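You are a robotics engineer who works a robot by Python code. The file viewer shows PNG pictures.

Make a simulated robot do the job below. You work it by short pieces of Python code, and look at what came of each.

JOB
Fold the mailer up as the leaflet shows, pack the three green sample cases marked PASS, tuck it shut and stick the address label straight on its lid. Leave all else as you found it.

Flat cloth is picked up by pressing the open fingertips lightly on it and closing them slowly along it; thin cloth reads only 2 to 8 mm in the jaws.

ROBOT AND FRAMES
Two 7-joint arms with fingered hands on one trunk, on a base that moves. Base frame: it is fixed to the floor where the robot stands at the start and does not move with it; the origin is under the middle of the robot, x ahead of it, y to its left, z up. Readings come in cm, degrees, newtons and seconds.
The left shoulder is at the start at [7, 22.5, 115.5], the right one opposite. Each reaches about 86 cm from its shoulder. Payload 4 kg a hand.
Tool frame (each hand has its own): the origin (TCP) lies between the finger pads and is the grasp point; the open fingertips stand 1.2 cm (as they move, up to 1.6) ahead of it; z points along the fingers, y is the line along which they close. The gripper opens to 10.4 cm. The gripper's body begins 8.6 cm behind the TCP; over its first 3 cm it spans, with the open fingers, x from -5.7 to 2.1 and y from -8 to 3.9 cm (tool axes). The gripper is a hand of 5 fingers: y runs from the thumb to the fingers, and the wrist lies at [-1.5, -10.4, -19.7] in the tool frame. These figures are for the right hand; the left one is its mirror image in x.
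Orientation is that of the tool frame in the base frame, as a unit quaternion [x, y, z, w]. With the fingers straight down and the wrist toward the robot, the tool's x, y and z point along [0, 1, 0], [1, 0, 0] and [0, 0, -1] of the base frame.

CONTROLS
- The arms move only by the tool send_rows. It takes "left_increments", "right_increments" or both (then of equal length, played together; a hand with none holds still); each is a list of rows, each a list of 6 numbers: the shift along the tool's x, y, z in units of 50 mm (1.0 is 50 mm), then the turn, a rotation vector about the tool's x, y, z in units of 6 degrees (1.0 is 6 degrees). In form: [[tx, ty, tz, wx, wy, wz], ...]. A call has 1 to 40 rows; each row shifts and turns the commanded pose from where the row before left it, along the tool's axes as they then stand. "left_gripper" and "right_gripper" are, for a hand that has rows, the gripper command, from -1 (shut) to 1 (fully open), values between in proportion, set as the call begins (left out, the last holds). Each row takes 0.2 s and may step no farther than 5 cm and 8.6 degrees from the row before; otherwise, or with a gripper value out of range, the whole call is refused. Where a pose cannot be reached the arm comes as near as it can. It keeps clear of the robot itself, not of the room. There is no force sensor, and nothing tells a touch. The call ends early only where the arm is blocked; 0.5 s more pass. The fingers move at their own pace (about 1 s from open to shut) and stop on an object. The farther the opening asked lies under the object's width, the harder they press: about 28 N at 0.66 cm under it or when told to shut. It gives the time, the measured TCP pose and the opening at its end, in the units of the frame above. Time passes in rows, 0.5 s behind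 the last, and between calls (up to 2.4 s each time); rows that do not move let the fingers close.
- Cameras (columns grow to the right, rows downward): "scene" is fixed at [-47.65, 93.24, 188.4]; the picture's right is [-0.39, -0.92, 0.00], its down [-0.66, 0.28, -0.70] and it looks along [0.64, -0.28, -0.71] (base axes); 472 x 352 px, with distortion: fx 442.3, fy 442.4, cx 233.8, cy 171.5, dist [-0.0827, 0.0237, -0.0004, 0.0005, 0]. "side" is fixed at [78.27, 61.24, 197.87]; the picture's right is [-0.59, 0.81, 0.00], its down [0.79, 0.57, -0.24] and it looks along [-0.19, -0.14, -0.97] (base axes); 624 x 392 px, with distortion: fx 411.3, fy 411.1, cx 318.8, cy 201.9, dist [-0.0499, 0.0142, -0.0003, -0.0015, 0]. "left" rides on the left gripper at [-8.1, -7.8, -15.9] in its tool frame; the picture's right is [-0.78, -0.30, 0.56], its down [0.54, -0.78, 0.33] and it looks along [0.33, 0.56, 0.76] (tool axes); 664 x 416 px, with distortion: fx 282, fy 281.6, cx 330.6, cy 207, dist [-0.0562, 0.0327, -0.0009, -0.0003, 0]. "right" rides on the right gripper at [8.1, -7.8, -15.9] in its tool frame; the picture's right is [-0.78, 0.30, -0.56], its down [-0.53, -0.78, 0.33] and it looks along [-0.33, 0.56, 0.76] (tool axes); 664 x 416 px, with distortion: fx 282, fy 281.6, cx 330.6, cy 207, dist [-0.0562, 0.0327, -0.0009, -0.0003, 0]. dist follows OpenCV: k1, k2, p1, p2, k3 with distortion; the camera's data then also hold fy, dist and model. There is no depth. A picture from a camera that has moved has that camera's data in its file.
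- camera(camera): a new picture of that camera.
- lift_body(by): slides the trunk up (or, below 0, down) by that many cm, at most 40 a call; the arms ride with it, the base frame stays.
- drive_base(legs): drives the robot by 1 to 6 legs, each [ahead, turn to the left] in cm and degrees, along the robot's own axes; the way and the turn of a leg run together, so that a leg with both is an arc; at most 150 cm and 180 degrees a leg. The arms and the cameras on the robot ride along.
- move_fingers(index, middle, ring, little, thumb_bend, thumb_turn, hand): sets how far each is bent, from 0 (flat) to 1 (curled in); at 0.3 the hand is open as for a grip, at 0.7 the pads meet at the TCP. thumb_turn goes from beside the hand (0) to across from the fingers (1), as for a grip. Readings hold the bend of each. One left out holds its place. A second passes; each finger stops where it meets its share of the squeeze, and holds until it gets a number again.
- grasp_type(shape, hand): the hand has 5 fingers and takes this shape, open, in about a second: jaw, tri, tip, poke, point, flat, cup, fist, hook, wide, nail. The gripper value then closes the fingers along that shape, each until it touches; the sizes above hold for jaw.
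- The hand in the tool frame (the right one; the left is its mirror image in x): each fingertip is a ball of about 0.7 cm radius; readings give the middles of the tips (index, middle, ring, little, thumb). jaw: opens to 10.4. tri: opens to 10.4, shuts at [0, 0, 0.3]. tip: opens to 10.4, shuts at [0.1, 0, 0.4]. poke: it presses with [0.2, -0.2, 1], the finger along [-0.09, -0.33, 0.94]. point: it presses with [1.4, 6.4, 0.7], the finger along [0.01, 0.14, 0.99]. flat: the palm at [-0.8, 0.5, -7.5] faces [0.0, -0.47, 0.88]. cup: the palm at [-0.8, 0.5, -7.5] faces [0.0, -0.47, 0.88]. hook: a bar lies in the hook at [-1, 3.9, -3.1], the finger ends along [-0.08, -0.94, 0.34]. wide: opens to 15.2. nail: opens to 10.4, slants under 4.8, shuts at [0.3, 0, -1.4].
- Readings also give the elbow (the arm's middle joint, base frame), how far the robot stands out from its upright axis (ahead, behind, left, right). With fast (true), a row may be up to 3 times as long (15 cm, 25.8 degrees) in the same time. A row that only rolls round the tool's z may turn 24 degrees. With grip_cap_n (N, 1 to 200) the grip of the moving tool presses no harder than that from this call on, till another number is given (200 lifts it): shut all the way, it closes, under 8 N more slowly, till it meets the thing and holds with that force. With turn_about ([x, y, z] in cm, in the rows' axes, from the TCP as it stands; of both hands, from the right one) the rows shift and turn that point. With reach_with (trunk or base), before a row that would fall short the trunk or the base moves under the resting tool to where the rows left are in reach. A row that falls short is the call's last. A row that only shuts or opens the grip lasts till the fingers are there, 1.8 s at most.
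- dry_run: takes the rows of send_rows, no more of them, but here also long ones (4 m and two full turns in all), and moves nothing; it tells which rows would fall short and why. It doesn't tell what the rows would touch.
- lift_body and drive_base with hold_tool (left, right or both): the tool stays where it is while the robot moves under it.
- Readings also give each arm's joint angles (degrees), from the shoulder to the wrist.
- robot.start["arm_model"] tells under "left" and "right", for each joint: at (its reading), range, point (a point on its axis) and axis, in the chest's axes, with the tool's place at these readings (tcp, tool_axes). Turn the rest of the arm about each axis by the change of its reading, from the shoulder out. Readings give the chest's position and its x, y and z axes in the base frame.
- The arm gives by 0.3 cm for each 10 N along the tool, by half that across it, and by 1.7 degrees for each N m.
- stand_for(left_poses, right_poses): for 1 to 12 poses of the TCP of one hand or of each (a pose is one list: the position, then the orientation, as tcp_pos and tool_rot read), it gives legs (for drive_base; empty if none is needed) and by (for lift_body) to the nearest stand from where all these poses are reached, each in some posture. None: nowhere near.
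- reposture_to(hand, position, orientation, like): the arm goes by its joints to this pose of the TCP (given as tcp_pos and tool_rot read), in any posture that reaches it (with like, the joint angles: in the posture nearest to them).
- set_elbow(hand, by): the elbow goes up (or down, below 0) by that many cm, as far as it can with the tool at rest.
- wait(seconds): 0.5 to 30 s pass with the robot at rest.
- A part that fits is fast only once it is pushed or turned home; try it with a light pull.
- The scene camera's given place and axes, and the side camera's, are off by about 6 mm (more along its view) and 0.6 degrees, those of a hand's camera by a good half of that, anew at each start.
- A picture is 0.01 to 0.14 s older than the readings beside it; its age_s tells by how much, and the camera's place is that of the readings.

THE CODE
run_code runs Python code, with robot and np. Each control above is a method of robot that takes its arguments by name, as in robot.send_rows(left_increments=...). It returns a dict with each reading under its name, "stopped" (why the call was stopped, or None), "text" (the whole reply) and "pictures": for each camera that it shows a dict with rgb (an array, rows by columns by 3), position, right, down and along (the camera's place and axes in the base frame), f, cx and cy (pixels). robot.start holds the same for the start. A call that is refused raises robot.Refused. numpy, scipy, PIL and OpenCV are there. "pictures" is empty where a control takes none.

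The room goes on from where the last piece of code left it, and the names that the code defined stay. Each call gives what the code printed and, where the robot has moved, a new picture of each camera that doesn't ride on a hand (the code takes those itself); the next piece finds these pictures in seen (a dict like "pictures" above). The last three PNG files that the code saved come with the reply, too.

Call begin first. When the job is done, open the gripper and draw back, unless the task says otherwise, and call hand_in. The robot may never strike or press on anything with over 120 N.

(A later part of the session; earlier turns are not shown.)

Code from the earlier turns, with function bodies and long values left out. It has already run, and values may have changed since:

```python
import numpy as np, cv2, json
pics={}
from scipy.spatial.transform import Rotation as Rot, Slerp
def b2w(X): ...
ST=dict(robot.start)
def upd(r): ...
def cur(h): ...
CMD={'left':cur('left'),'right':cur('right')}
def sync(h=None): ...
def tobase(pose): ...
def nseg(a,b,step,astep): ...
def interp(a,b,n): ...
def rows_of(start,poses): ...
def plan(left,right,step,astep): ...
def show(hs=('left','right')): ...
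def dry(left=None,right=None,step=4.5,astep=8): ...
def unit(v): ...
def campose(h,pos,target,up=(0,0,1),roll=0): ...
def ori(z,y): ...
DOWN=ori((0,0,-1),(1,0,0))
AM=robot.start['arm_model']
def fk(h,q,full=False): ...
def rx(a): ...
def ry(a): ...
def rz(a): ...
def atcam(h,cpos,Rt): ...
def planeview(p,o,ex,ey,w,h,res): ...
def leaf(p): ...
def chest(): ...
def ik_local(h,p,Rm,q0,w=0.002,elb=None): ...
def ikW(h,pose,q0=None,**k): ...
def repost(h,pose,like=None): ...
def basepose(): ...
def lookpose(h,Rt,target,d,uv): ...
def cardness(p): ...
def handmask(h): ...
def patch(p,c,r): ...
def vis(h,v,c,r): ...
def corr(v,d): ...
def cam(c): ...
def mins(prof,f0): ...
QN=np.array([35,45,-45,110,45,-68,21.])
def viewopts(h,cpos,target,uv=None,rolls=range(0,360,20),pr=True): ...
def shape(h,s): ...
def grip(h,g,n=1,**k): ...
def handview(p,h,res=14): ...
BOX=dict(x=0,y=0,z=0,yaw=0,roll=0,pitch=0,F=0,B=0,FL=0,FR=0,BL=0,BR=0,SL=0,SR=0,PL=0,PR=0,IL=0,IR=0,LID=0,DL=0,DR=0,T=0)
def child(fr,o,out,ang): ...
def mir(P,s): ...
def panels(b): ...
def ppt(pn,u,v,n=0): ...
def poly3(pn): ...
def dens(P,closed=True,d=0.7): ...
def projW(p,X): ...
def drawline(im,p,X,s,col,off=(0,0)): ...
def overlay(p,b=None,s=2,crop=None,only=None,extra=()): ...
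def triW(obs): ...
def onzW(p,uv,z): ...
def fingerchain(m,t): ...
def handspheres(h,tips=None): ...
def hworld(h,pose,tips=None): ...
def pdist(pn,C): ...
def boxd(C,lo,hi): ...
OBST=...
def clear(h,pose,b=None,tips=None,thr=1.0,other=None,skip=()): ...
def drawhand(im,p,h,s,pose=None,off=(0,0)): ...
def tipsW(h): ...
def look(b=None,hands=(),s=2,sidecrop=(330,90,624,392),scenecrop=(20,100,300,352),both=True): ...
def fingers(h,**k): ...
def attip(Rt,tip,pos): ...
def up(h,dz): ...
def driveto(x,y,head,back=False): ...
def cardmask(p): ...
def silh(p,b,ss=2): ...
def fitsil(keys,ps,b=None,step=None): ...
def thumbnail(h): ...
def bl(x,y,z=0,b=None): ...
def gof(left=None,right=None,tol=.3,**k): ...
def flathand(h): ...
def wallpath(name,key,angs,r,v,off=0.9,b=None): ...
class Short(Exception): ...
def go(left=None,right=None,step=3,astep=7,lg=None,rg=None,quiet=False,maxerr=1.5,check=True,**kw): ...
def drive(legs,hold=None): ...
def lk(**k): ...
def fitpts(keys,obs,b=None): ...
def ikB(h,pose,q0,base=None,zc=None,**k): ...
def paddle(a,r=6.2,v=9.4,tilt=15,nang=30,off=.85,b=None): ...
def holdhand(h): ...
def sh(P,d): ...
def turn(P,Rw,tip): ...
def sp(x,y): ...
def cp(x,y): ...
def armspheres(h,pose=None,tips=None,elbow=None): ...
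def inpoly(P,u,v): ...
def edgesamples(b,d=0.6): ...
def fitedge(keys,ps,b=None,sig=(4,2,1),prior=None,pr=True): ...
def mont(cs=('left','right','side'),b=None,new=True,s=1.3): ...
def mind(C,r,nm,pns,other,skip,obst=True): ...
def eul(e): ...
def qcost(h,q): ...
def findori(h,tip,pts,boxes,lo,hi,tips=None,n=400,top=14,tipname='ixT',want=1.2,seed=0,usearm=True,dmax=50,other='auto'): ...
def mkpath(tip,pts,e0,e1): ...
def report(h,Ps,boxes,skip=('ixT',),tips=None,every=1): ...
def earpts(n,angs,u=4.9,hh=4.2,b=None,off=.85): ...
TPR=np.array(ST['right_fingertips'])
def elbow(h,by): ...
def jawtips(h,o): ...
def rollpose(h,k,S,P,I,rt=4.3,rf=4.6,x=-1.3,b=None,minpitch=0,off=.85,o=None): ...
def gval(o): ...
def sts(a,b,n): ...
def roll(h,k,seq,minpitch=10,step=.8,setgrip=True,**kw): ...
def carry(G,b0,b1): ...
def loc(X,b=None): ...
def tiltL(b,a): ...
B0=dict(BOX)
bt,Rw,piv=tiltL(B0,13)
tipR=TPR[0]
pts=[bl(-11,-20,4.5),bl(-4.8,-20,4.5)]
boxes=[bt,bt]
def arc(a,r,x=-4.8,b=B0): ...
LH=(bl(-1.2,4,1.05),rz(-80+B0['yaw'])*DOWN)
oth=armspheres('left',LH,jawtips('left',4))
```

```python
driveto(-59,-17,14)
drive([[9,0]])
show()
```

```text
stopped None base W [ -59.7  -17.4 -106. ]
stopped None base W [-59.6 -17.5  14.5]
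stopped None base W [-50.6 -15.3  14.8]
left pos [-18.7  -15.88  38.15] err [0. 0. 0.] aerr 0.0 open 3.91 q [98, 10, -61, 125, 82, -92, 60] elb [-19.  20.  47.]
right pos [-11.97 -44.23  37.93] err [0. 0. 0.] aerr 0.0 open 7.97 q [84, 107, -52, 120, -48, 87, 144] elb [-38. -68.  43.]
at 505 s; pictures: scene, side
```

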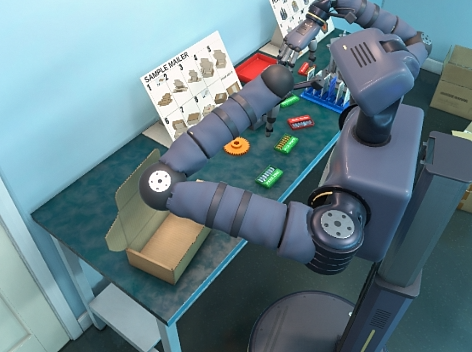

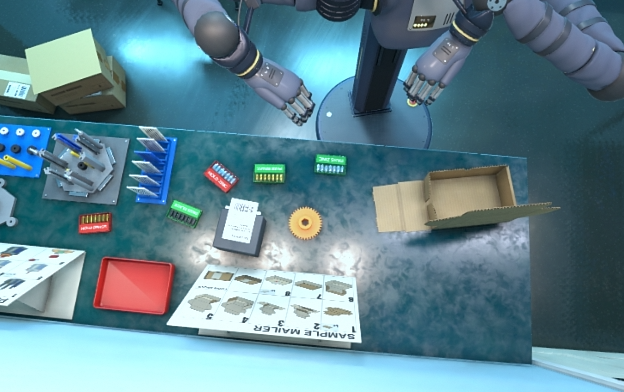

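```python
go(left=(np.array([-15,8,38.]),rz(-25)*DOWN))
P=(np.array([-6,-38,38.]),rz(55)*DOWN); q,e=ikW('right',P,q0=QN); print(q.round(),e)
repost('right',P,like=q)
r=upd(robot.lift_body(by=-12)); sync(); show(); print(ST['chest position'])
mont(['left','right','side','scene'])
```

```text
left pos [-15.19   8.04  38.12] err [-0.19  0.04  0.12] aerr 0.2 open 3.91 q [87, 53, -51, 131, 90, -89, 38] elb [-36.  38.  42.]
[  36.   65.   13.  124.   99. -106.    3.] 0.0015308819646631397
right pos [ -5.97 -38.03  37.94] err [0. 0. 0.] aerr 0.0 open 7.97 q [51, 98, -23, 124, 116, -73, -8] elb [-32. -68.  46.]
left pos [-15.26   8.08  26.07] err [0. 0. 0.] aerr 0.0 open 3.91 q [86, 54, -52, 132, 89, -88, 38] elb [-36.  38.  31.]
right pos [ -5.97 -37.93  26.01] err [0. 0. 0.] aerr 0.0 open 7.97 q [53, 98, -25, 124, 115, -73, -7] elb [-32. -67.  35.]
[0.57, 36.94, 111.48]
at 515 s; pictures: scene, side, m.png
```

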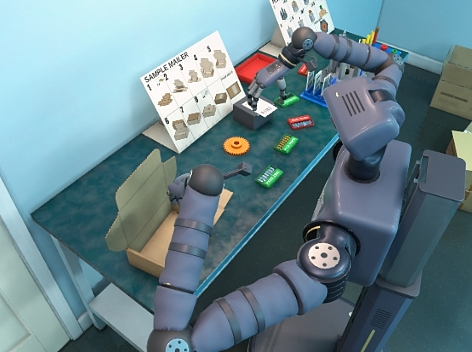

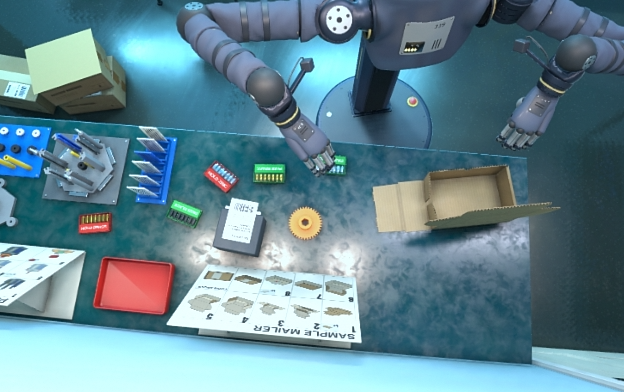

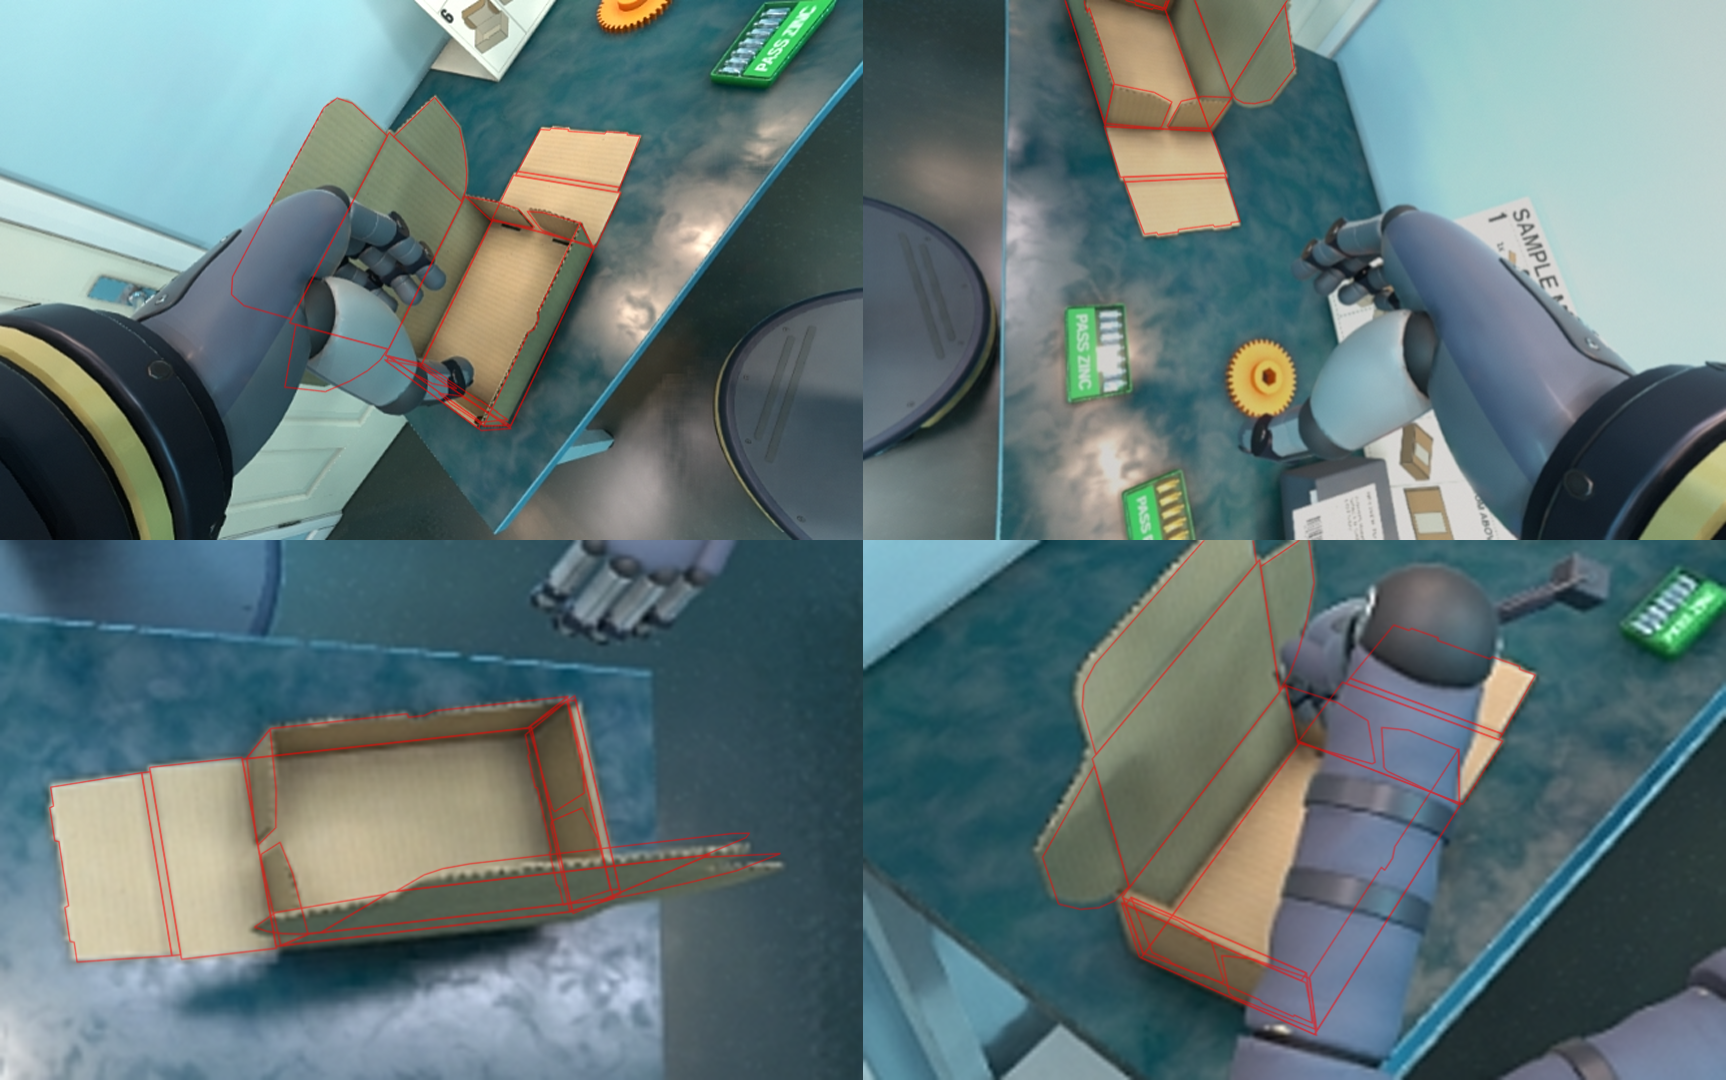

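```python
BOX.update(fitedge(['x','y','yaw','F','B','FR','BR','LID','SL'],[pics['left'],pics['right'],pics['side']],sig=(1.5,1)))
B0=dict(BOX); bt,Rw,piv=tiltL(B0,18)
G0=(ppt(panels(B0)['F'],4.9,0,0)+rz(B0['yaw']).apply([0,2.8,0]),rz(B0['yaw'])*DOWN)
def tiltG(a):
    b,Rw,piv=tiltL(B0,a); return (piv+Rw.apply(G0[0]-piv),Rw*G0[1])
print(clear('left',G0,B0,jawtips('left',3.9),thr=2),ikW('left',G0)[0].round(),ikW('left',tiltG(18))[0].round())
pts=[bl(-3,-28,8.2),bl(-3,-20,8.2)]; boxes=[bt,bt]
for a,r in[(52,11.4),(65,11),(78,10.5),(90,10)]:
    pts.append(arc(a,r,-3,B0)); boxes.append(dict(B0,SR=a))
print(loc(np.array(pts)).round(1))
oth=armspheres('left',G0,jawtips('left',.2))
e0,e1=findori('right',tipR,pts,boxes,(-30,-60,-70),(120,30,80),tips=TPR,n=900,top=30,want=.8,dmax=30,other=oth)
```

```text
{'x': -3.81, 'y': 6.52, 'yaw': 10.53, 'F': 86.56, 'B': 84.26, 'FR': 86.0, 'BR': 88.31, 'LID': 6.0, 'SL': 86.44}
{'F': ('ixT', 1.9)} [ 59.  46. -72. 135.  35. -93.  75.] [ 52.  62. -60. 137.  47. -69.  74.]
[[ -3.  -28.    8.2]
 [ -3.  -20.    8.2]
 [ -3.  -19.1   8.5]
 [ -3.  -16.9   9.6]
 [ -3.  -14.5  10.1]
 [ -3.  -12.3  10. ]]
(np.float64(0.8), np.float64(0.24), array([36.,  4., 67.]), array([  7., -10.,  80.]), [[-1, 38, 10, 109, 104, -79, 16], [-11, 17, 3, 126, 78, -57, 25], [-18, 3, -5, 128, 65, -43, 19]])
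(np.float64(1.18), np.float64(0.68), array([ 84., -53., -13.]), array([ 73., -51.,  -8.]), [[22, 77, -58, 106, 20, 40, 31], [17, 64, -50, 120, 22, 12, 24], [14, 55, -45, 123, 20, -1, 22]])
(np.float64(1.23), np.float64(0.65), array([113., -30., -58.]), array([101., -42., -48.]), [[17, 82, -51, 115, 23, 31, -8], [13, 64, -43, 125, 25, 5, -11], [10, 52, -40, 126, 23, -4, -11]])
(np.float64(1.28), np.float64(0.81), array([ 88., -54., -22.]), array([ 81., -42., -18.]), [[16, 77, -54, 108, 25, 39, 20], [20, 67, -51, 123, 25, 6, 17], [25, 59, -52, 128, 24, -12, 17]])
at 515 s; pictures: none, as the robot has not moved
```

```python
OBST['disp']=((0,-65,0),(17,-51,9.5)); OBST['brass']=((-11,-57,0),(-4,-47,2))
shape('right','point'); grip('right',-1,2); print(np.array(ST['right_fingertips']))
tipR=np.array(ST['right_fingertips'][0]); PR_=mkpath(tipR,pts,e0,e1)
gof(left=[sh(G0,(0,0,14)),sh(G0,(0,0,5))],right=[sh(PR_[0],(0,-1,9)),PR_[0]])
gof(left=G0,step=1.2)
mont(['left','right'])
```

```text
[[ 1.45  6.25  0.05]
 [-0.94 -0.7  -5.73]
 [-2.5  -1.05 -6.23]
 [-3.72 -0.9  -6.68]
 [ 1.77  3.06 -2.66]]
left pos [-11.87   7.81   9.94] err [-0.03 -0.07  0.05] aerr 0.4 open 3.91 q [73, 47, -75, 137, 47, -95, 79] elb [-33.  36.  24.]
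right pos [ -6.33 -25.9    7.27] err [ 0.07 -0.13 -0.05] aerr 0.2 open 9.6 q [28, 80, -53, 110, 154, -42, -18] elb [-26. -66.  25.]
left pos [-11.69   7.73   4.82] err [ 0.15 -0.15 -0.07] aerr 0.4 open 3.91 q [66, 47, -79, 136, 37, -90, 80] elb [-34.  36.  22.]
at 528 s; pictures: scene, side, m.png
```

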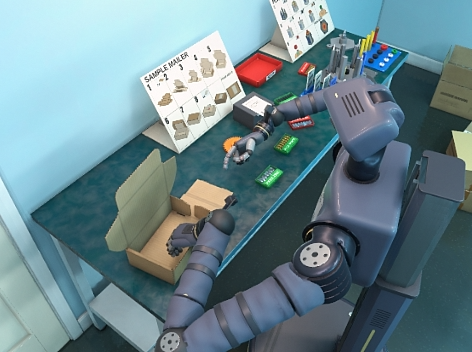

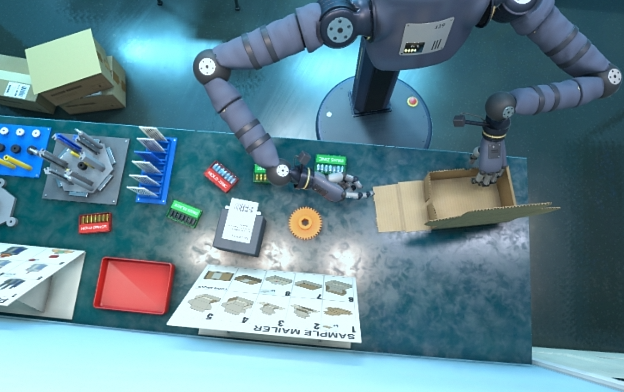

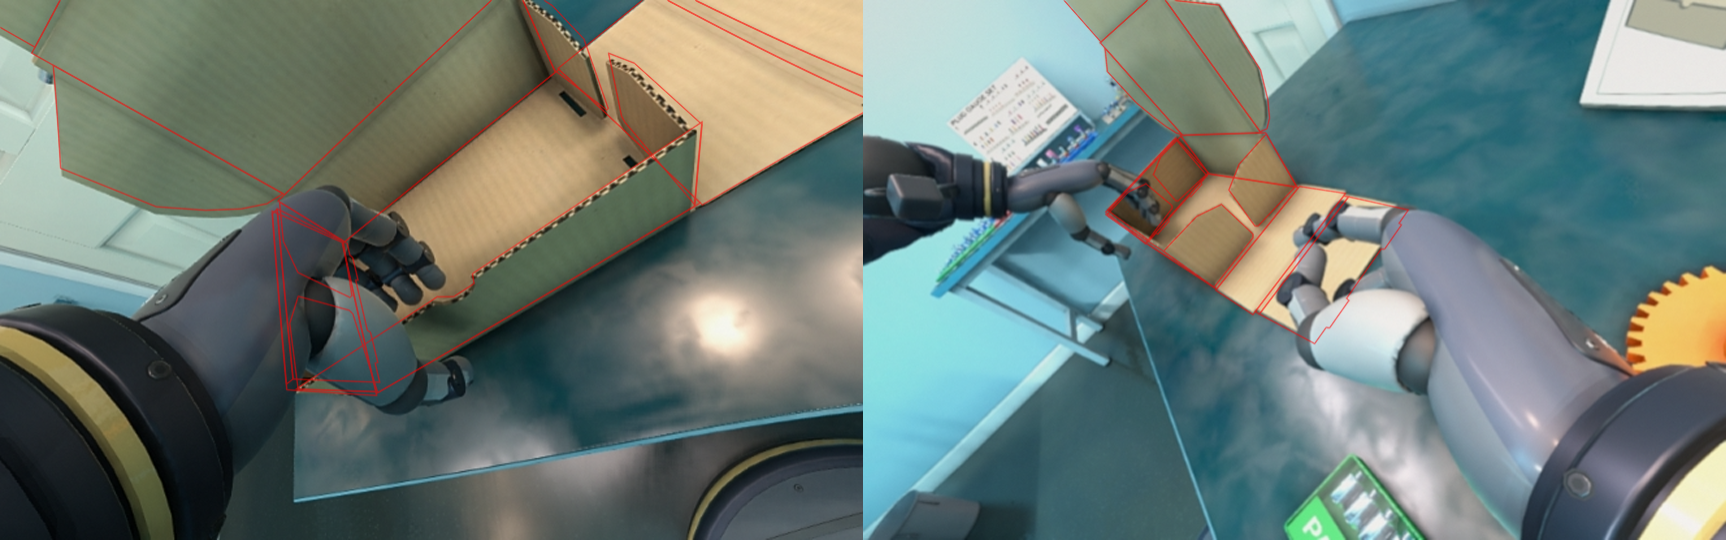

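```python
elbow('right',-8); show(['right'])
go(right=sh(CMD['right'],rz(B0['yaw']).apply([0,-1,0])),quiet=True)
grip('left',-1,3); print(ST['left_opening'],loc(tipsW('left')).round(2))
go(left=[tiltG(a) for a in(3,6,9,12,15,18)],step=.7,astep=2)
BOX.update(bt); mont(['left','right'])
```

```text
None
right pos [ -6.32 -25.93   7.27] err [ 0.09 -0.16 -0.05] aerr 0.3 open 9.6 q [-1, 67, -12, 110, 131, -51, 0] elb [-29. -64.  18.]
right pos [ -6.32 -25.93   7.27] err [ 0.09 -0.16 -0.05] aerr 0.3 open 9.6 q [-1, 67, -12, 110, 131, -51, 0] elb [-29. -64.  18.]
0.02 [[-7.06  2.13  4.57]
 [-7.04  3.57  4.36]
 [-7.18  5.38  4.82]
 [-7.35  6.89  6.01]
 [-8.27  2.56  4.59]]
left pos [-12.11   9.65   7.46] err [ 0.09 -0.19  0.1 ] aerr 0.4 open 0.02 q [63, 64, -72, 137, 47, -66, 78] elb [-42.  40.  24.]
at 535 s; pictures: scene, side, m.png
```

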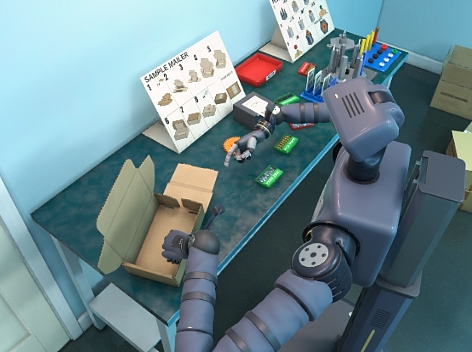

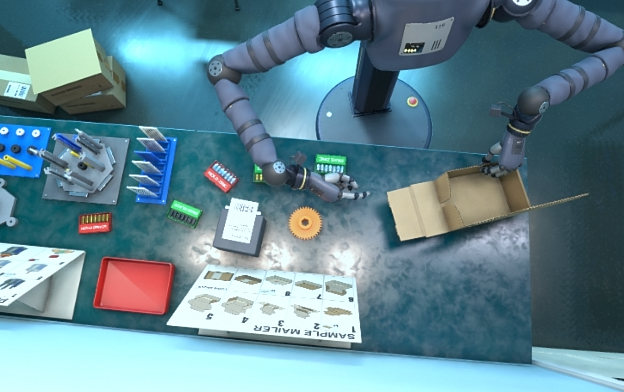

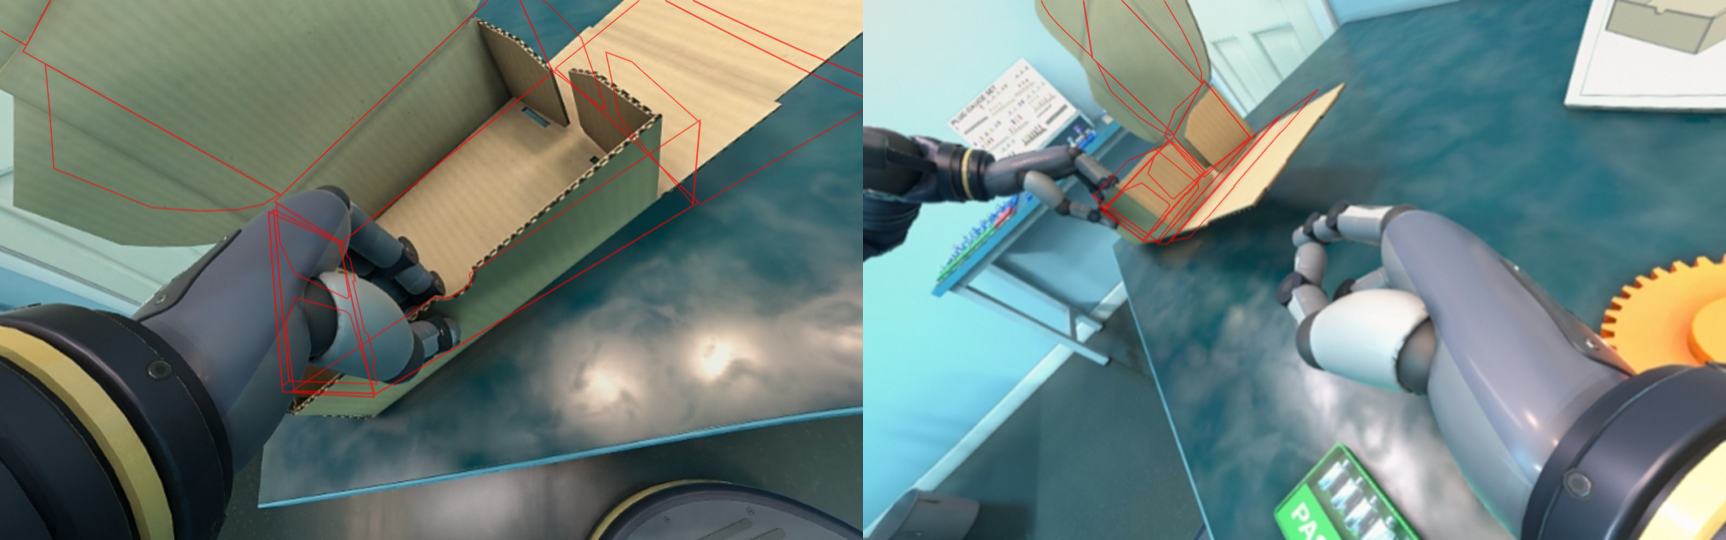

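```python
def rotabout(b,piv,Rw):
    Rb=Rw*(rz(b['yaw'])*ry(b['pitch'])*rx(b['roll'])); c=piv+Rw.apply(np.array([b['x'],b['y'],b['z']])-piv); y,p,r=Rb.as_euler('ZYX',degrees=True)
    return dict(b,x=c[0],y=c[1],z=c[2],yaw=y,pitch=p,roll=r)
G=CMD['left']; b=rotabout(bt,G[0],Rot.from_rotvec(G[1].apply([0,0,-np.radians(8)])))
ps=[pics['left'],pics['right'],cam('side'),cam('scene')]
o=fitedge(['x','y','z','yaw','roll','pitch'],ps,b,sig=(4,2,1)); b.update(o)
o=fitedge(['x','y','z','yaw','roll','pitch','SR','F','B','LID'],ps,b,sig=(1.5,1)); b.update(o)
BOX.update(b); mont(['left','right','side','scene'],new=False)
print(poly3(panels(b)['base']).round(1))
```

```text
{'x': -3.84, 'y': 8.39, 'z': 2.68, 'yaw': 19.04, 'roll': -15.24, 'pitch': 1.86}
{'x': -3.9, 'y': 8.43, 'z': 2.79, 'yaw': 19.09, 'roll': -14.89, 'pitch': 1.86, 'SR': 0.0, 'F': 87.5, 'B': 85.01, 'LID': 4.5}
[[ -7.1  -4.4   6. ]
 [  6.8   0.4   5.5]
 [ -0.7  21.3  -0.4]
 [-14.6  16.5   0.1]]
at 535 s; pictures: m.png
```

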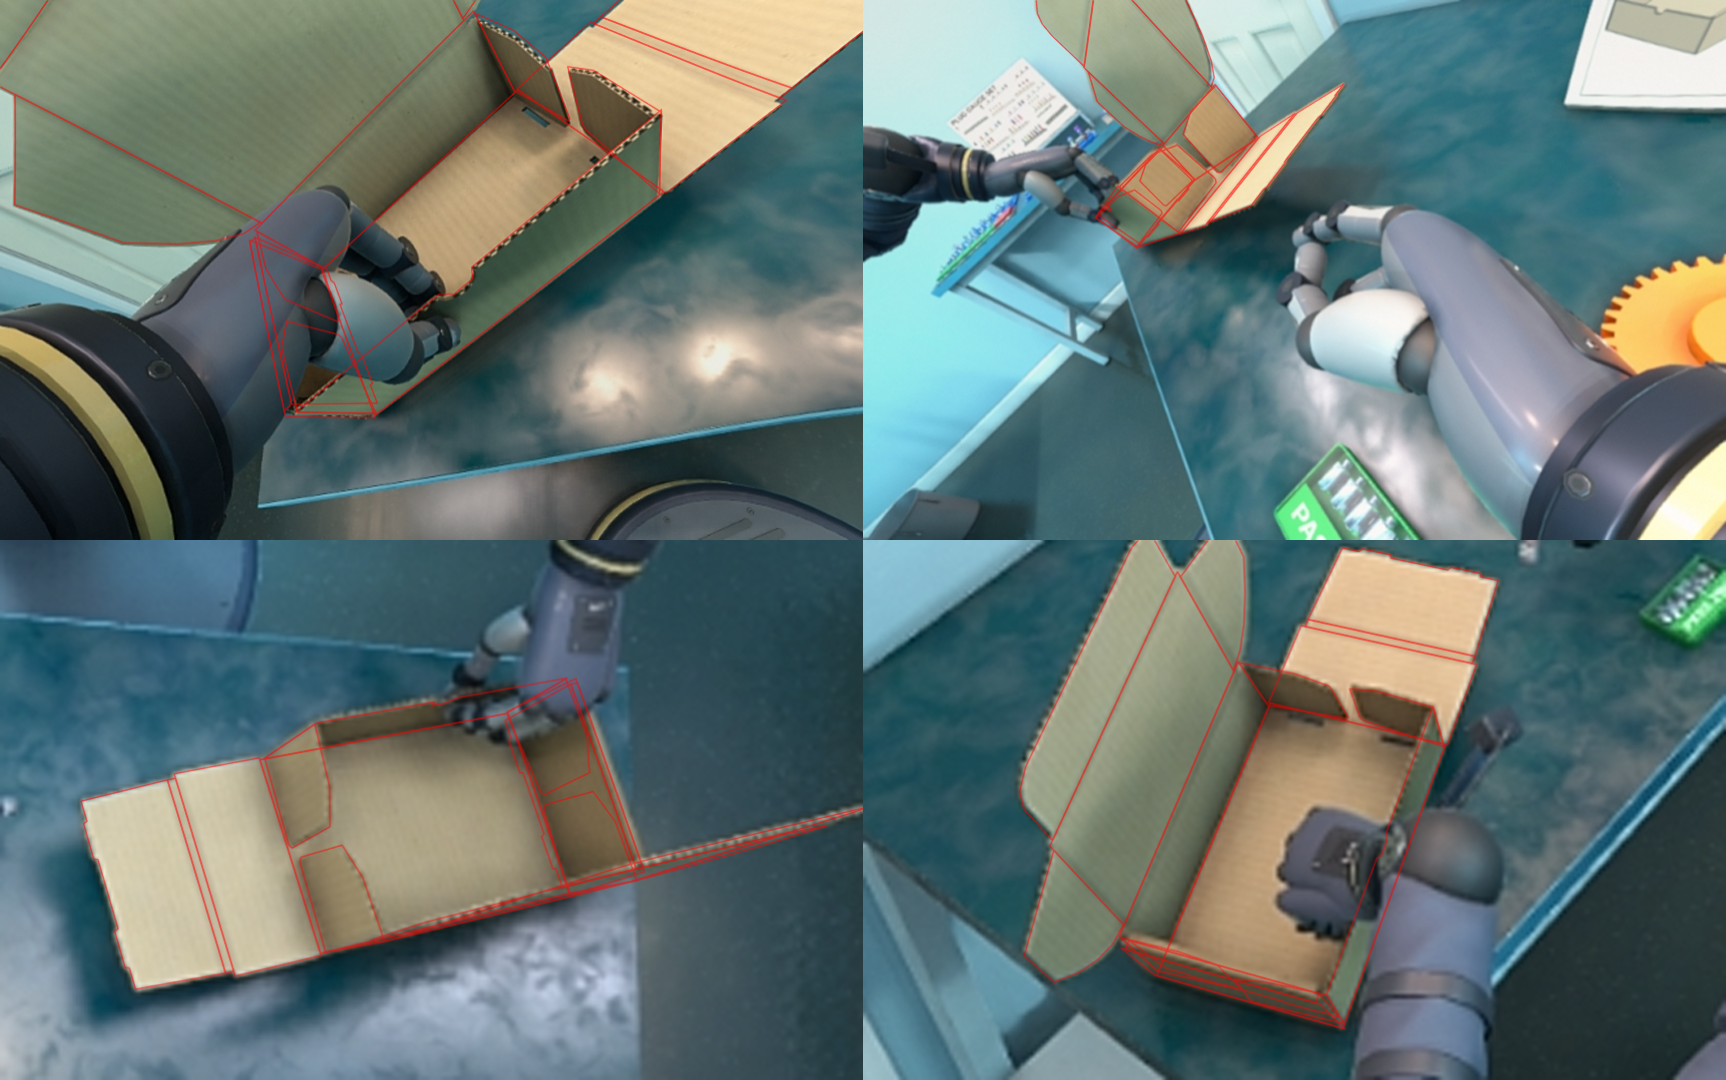

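```python
def bpose(b): return np.array([b['x'],b['y'],b['z']],float), rz(b['yaw'])*ry(b['pitch'])*rx(b['roll'])
def carry3(G,b0,b1):
    p0,R0=bpose(b0); p1,R1=bpose(b1); Rw=R1*R0.inv(); return (p1+Rw.apply(G[0]-p0),Rw*G[1])
Gt=CMD['left']; bcur=dict(BOX)
B1=dict(BOX,x=-4.5,y=4.5,z=0,yaw=6,roll=0,pitch=0); bt1=tiltL(B1,18)[0]
T1=carry3(Gt,bcur,bt1)
go(right=sh(CMD['right'],(0,-3,0)),quiet=True)
go(left=[sh(Gt,(0,0,.6)),sh(T1,(0,0,.8)),sh(T1,(0,0,.1))],step=.7,astep=2)
ps=[cam('left'),cam('right'),cam('side'),cam('scene')]
b=dict(bt1); b.update(fitedge(['x','y','z','yaw','roll','pitch'],ps,b,sig=(3,1.5,1)))
BOX.update(b); mont(['left','right','side','scene'],new=False); print(bt1); print(poly3(panels(b)['base']).round(1))
```

```text
left pos [-12.39   8.28   7.83] err [ 0.11 -0.28  0.05] aerr 0.3 open 0.02 q [62, 67, -71, 135, 56, -53, 63] elb [-44.  40.  24.]
{'x': -4.55, 'y': 6.63, 'z': 2.41, 'yaw': 12.85, 'roll': -9.4, 'pitch': 6.35}
{'x': np.float64(-4.564190611539983), 'y': np.float64(5.1107328727308285), 'z': np.float64(3.577255612193662), 'yaw': 6, 'roll': -18, 'pitch': 0, 'F': 87.5, 'B': 85.01, 'FL': 87.12, 'FR': 86.0, 'BL': 91.63, 'BR': 88.31, 'SL': 86.44, 'SR': 0.0, 'PL': 90, 'PR': 0, 'IL': 90, 'IR': 0, 'LID': 4.5, 'DL': 0, 'DR': 0, 'T': 0}
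[[ -8.9  -6.    5.1]
 [  5.3  -2.8   3.5]
 [ -0.2  19.3  -0.3]
 [-14.4  16.    1.4]]
at 537 s; pictures: scene, side, m.png
```

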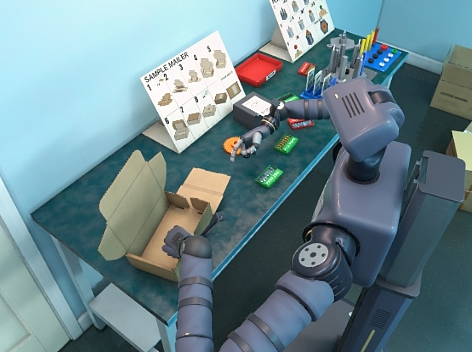

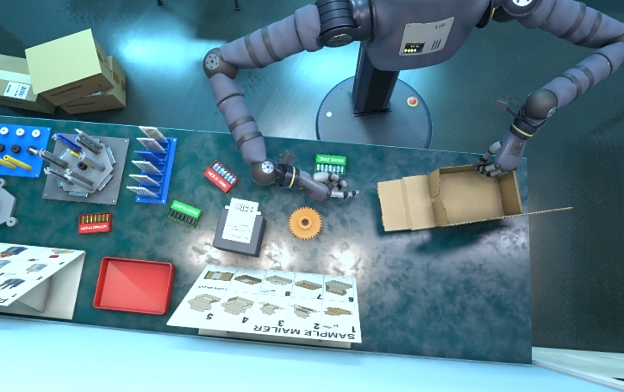

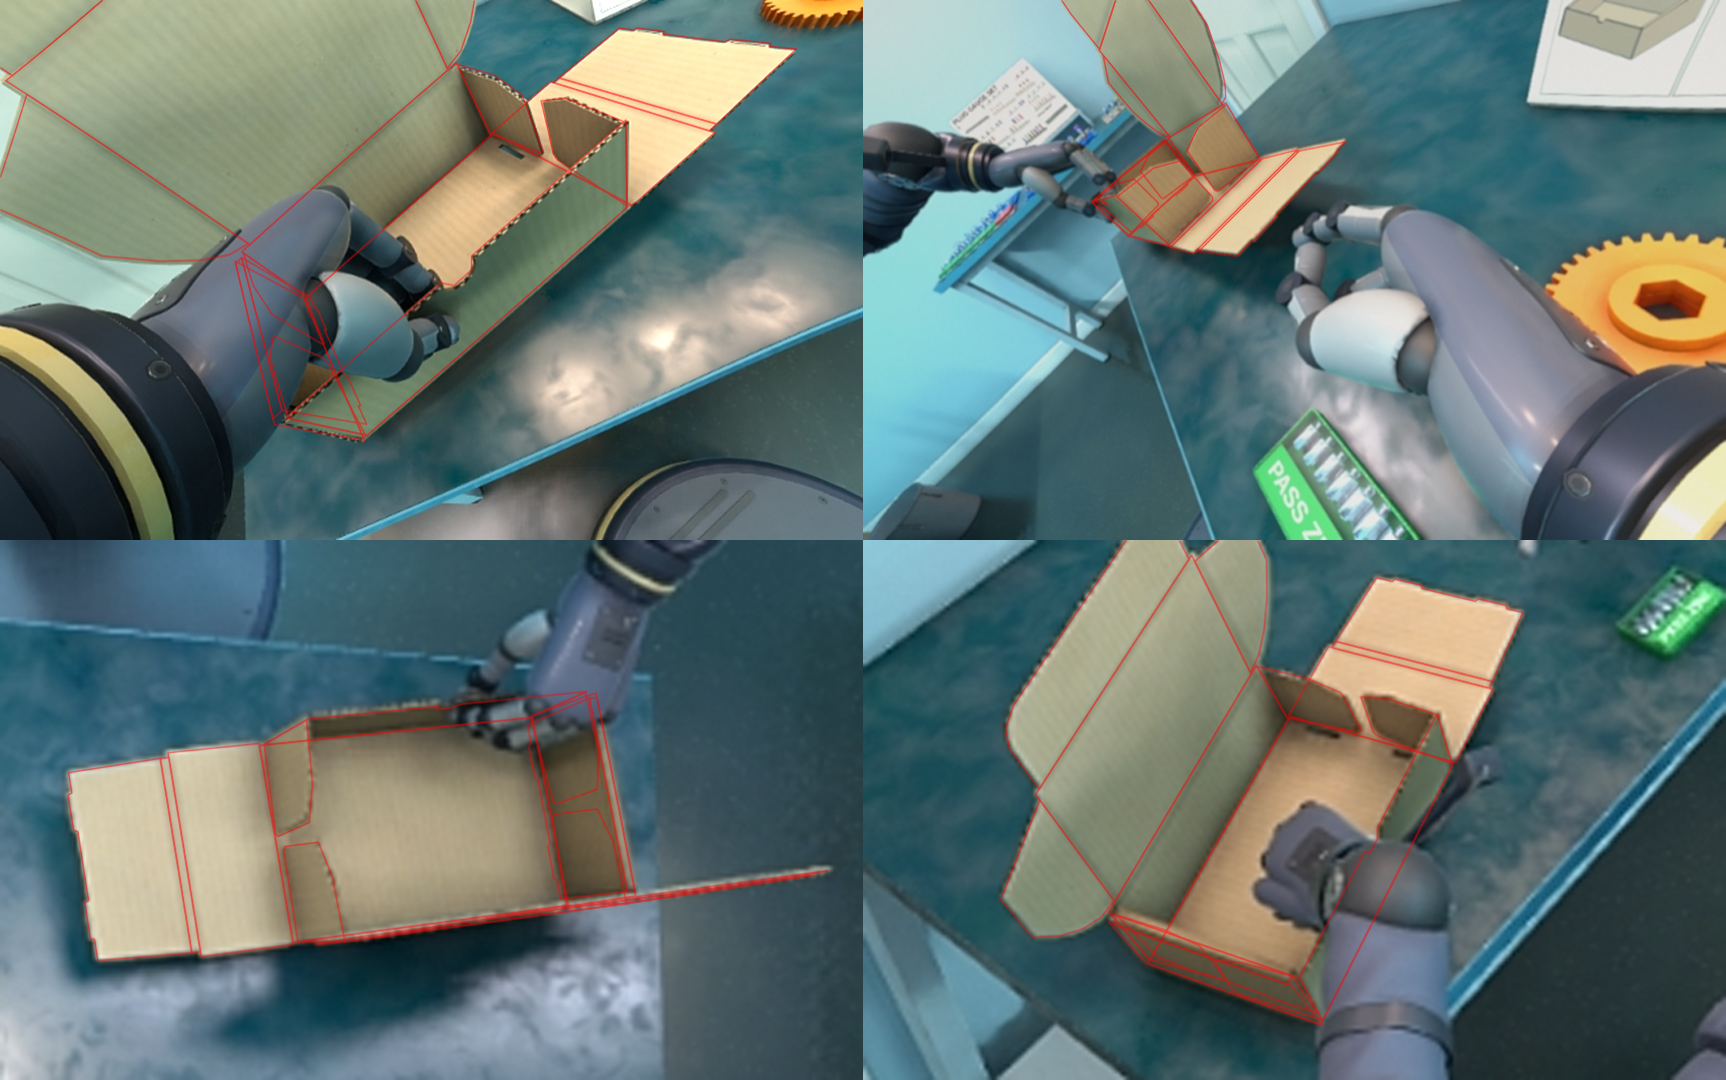

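```python
pn=panels(BOX)['IR']; print(poly3(pn).round(1)[[0,1,-2,-1]], pn[0][2])
Re=CMD['right'][1]
tp=[ppt(pn,9.5,-3.5,-2.2),ppt(pn,3.5,-3.5,-1.5)]
print(np.round(tp,1))
Ps=[attip(Re,tipR,t) for t in tp]
for P in Ps: print(clear('right',P,BOX,thr=1.5))
```

```text
[[ -6.9 -13.5   6.3]
 [ -4.9 -20.2   7.5]
 [  8.3 -17.2   6. ]
 [  7.  -10.4   4.8]] [ 0.97  0.22 -0.11]
[[ -1.2 -22.2   5.3]
 [ -2.6 -16.3   5. ]]
{'table': ('li', 1.1), 'gear': ('palm', 0.4), 'disp': ('wrist', 0.3)}
{'table': ('li', 0.9), 'IR': ('ix', -0.6)}
at 537 s; pictures: none, as the robot has not moved
```

```python
Re=eul((18,6,66))
tp=[ppt(pn,9.0,-3.8,-2.0),ppt(pn,3.5,-3.8,-1.7)]
Ps=[attip(Re,tipR,t) for t in tp]
for P in Ps: print(clear('right',P,BOX,thr=2.5), ikW('right',P)[0].round())
cl=[min([v[1] for k,v in clear('right',P,BOX,thr=9).items() if k!='IR']) for P in Ps]; print(cl)
if min(cl)>.7:
    go(right=[attip(Re,tipR,tp[0]+(0,-1.5,3)),Ps[0]],step=1.5,astep=4)
    go(right=Ps[1],step=1)
    mont(['left','right'])
```

```text
{'table': ('li', 1.6), 'zinc': ('li', 1.1), 'IR': ('ixT', 1.9)} [-19.  76. -10. 122. 131. -20.   4.]
{'table': ('li', 1.0), 'zinc': ('palm', 1.2), 'IR': ('ix', -0.4)} [-12.  57. -11. 126.  89. -31.  38.]
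[1.1, 1.0]
right pos [ -7.36 -24.47   4.84] err [ 0.13 -0.13  0.01] aerr 0.3 open 9.6 q [-21, 75, -7, 123, 128, -21, 6] elb [-31. -66.  21.]
right pos [ -8.77 -18.94   4.33] err [0.   0.07 0.09] aerr 0.3 open 9.6 q [7, 75, -40, 127, 102, -10, 33] elb [-28. -65.  21.]
at 541 s; pictures: scene, side, m.png
```

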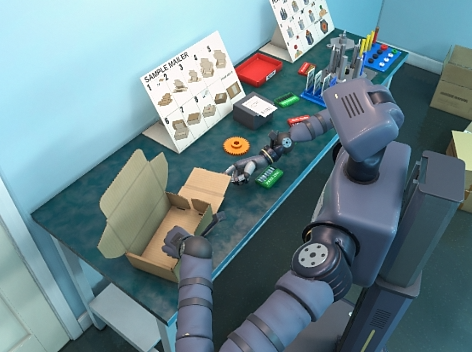

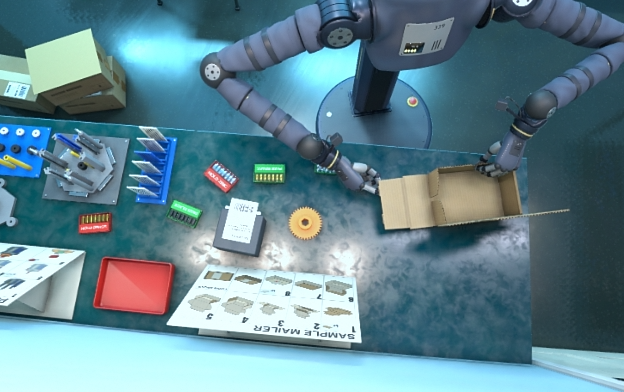

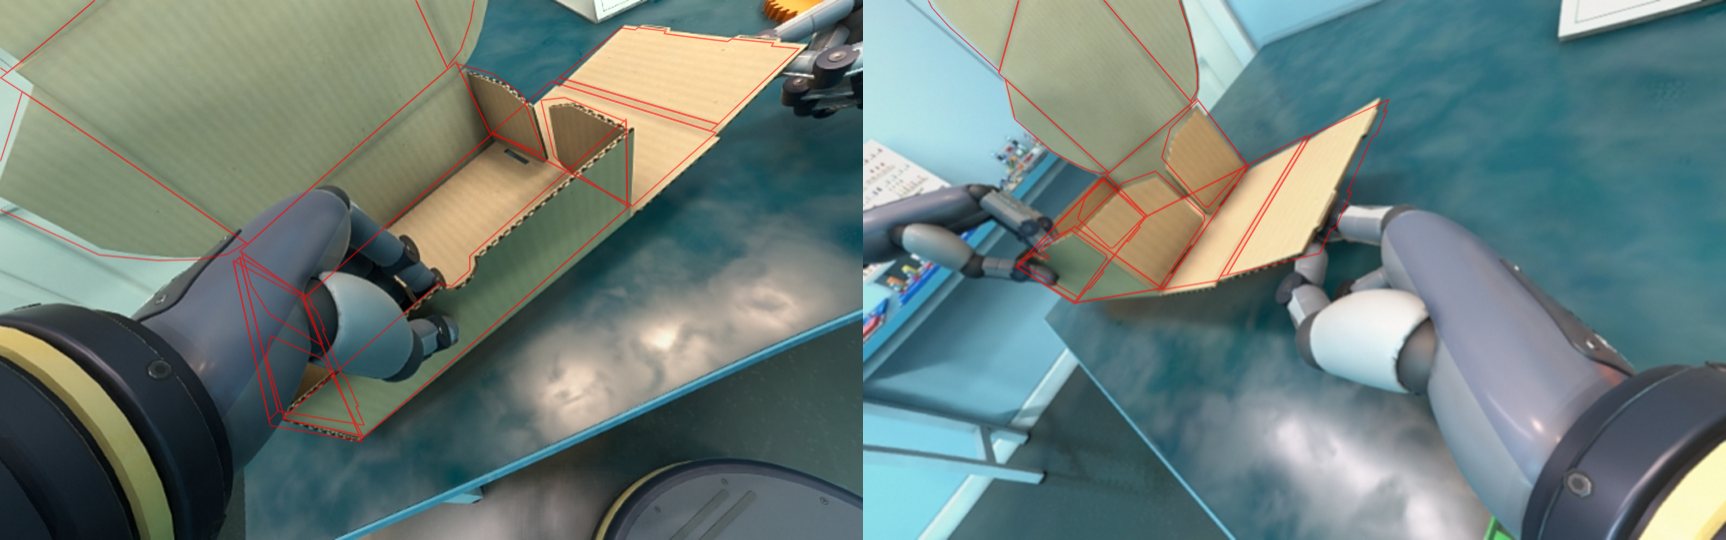

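```python
ps=[pics['left'],pics['right'],cam('side'),cam('scene')]
BOX.update(fitedge(['x','y','z','yaw','roll','pitch'],ps,sig=(2,1)))
c=ppt(panels(BOX)['base'],7.35,11.5); yw=11.5; cc=c-rz(yw).apply([7.35,11.5,0])
B2=dict(BOX,x=cc[0],y=cc[1],z=0,yaw=yw,roll=0,pitch=0); bt2=tiltL(B2,9)[0]
T2=carry3(CMD['left'],BOX,bt2); T2=(T2[0],rz(yw-8.5)*rx(-9)*DOWN)
go(left=T2,step=.5,astep=2)
grip('left',gval(4),4)
go(left=up('left',6),step=1.2,quiet=True)
ps=[cam('left'),cam('right'),cam('side'),cam('scene')]
b=dict(bt2); b.update(fitedge(['x','y','z','yaw','roll','pitch','SR'],ps,b,sig=(3,1.5,1)))
BOX.update(b); mont(['left','right','side','scene'],new=False); print(poly3(panels(b)['base']).round(1))
```

```text
{'x': -4.62, 'y': 6.33, 'z': 2.11, 'yaw': 11.65, 'roll': -10.2, 'pitch': 7.05}
left pos [-13.34   8.23   6.62] err [ 0.09 -0.07 -0.01] aerr 0.4 open 0.02 q [65, 58, -75, 139, 45, -74, 73] elb [-40.  39.  24.]
{'x': -5.77, 'y': 6.53, 'z': 1.53, 'yaw': 9.8, 'roll': -7.9, 'pitch': -0.15, 'SR': 10.69}
[[-11.1  -5.9   3.1]
 [  3.4  -3.4   3.1]
 [ -0.5  19.   -0. ]
 [-14.9  16.5  -0.1]]
at 547 s; pictures: scene, side, m.png
```

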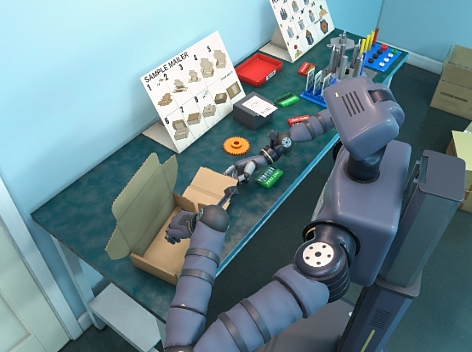

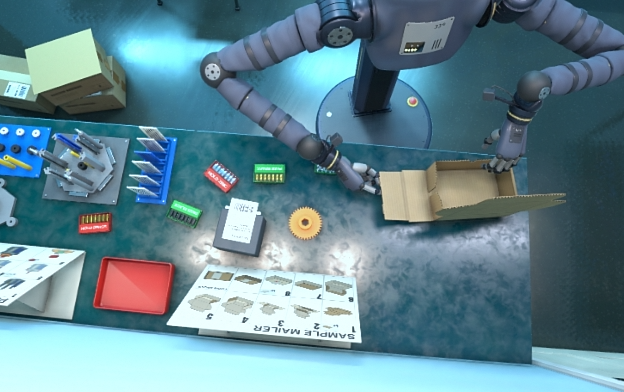

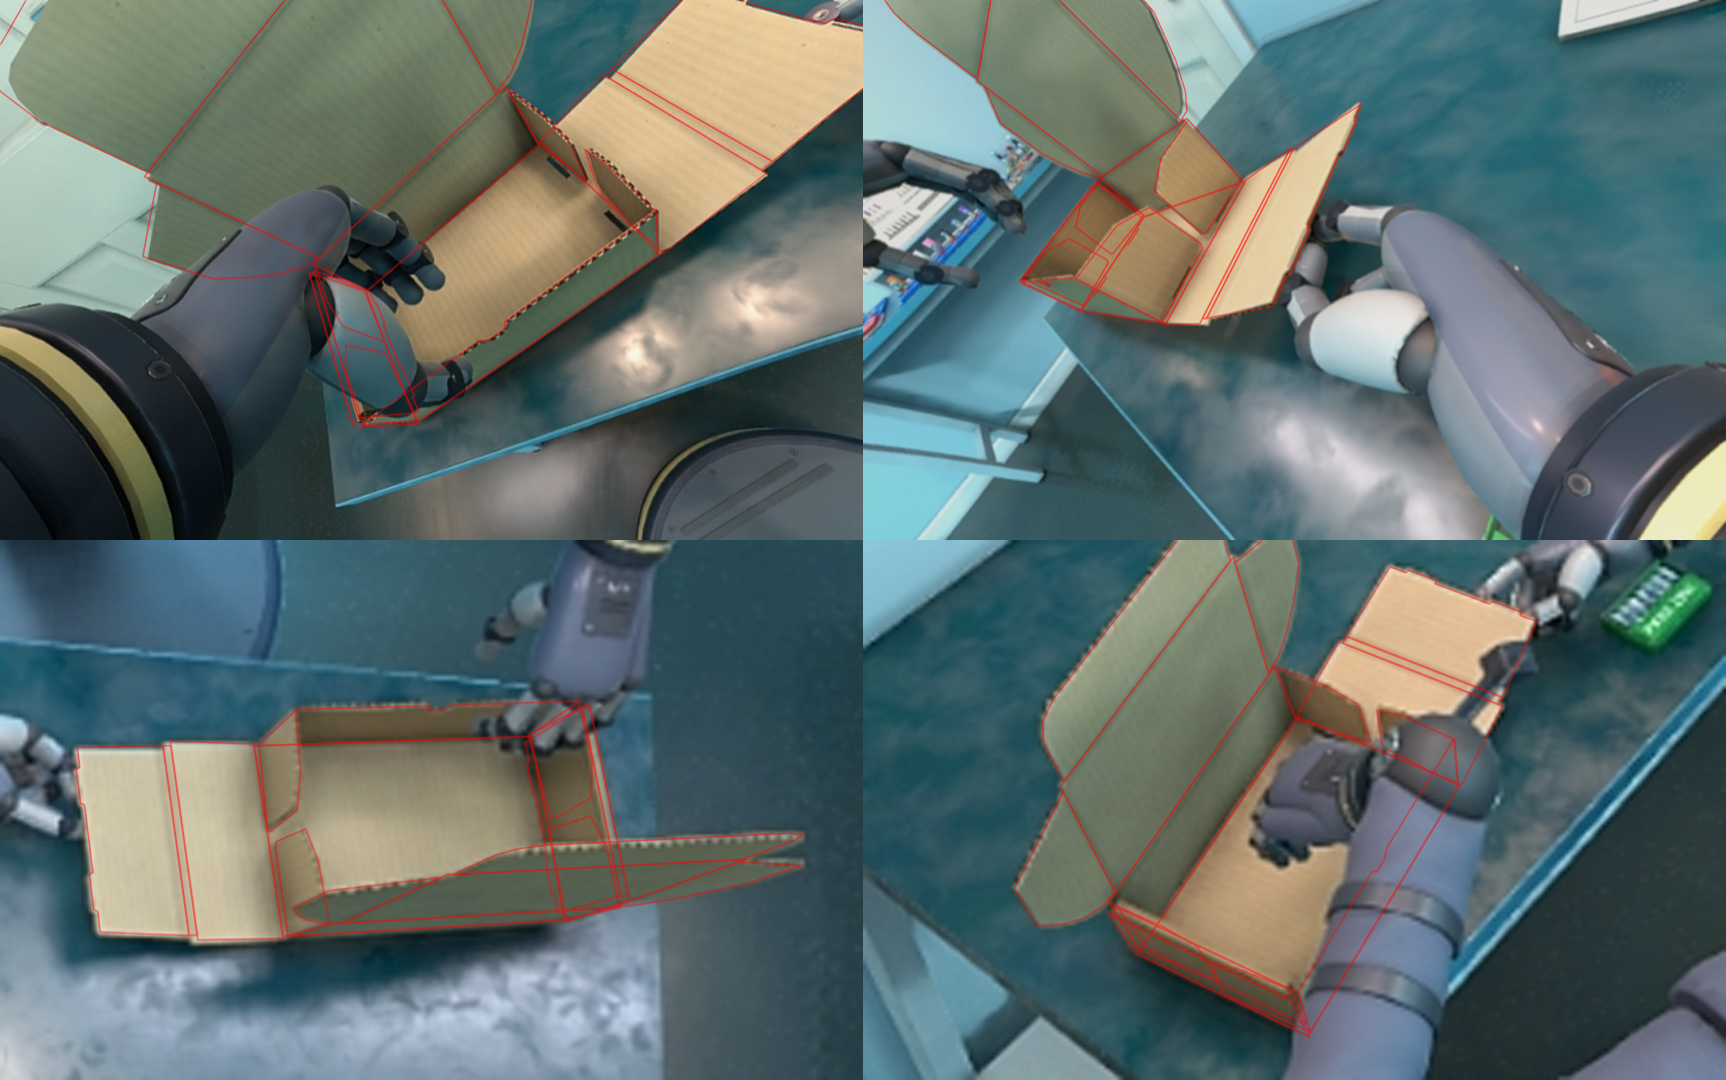

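```python
B3=dict(BOX,x=-5.74,y=6.42,z=0,roll=0,pitch=0,SR=33)
LH=(bl(-1.0,4,1.05,B3),rz(-80+B3['yaw'])*DOWN)
print(clear('left',sh(LH,(0,0,11)),BOX,thr=2),clear('left',sh(LH,(0,0,2)),BOX,thr=2))
gof(left=[up('left',2),sh(LH,(0,0,12))],step=2)
go(left=[sh(LH,(0,0,3.5))],step=1.5,quiet=True)
go(left=[sh(LH,(0,0,-.5))],step=.5)
BOX.update(B3); ps=[cam('left'),cam('right'),cam('side'),cam('scene')]
BOX.update(fitedge(['x','y','yaw','SR','PR','IR'],ps,sig=(3,1.5,1)))
mont(['left','right','side','scene'],new=False); print(loc(tipsW('right')[0]),loc(tipsW('left')).round(1))
```

```text
{} {'base': ('ixT', 0.5)}
left pos [-7.36 10.13 13.13] err [ 0.04 -0.06  0.08] aerr 0.2 open 4.02 q [75, 51, -66, 106, 103, -72, -33] elb [-35.  37.  26.]
left pos [-7.34 10.01  1.05] err [ 0.07 -0.18  0.5 ] aerr 0.3 open 3.99 q [62, 50, -71, 103, 96, -61, -41] elb [-36.  37.  21.]
{'x': -5.67, 'y': 6.16, 'yaw': 9.95, 'SR': 22.88, 'PR': 11.81, 'IR': -0.38}
[ -1.17 -23.     4.78] [[-1.1  1.4  0.6]
 [ 0.7  1.7  0.7]
 [ 2.3  1.9  1.1]
 [ 3.7  2.   2.3]
 [-1.4  6.9  0.8]]
at 553 s; pictures: scene, side, m.png
```

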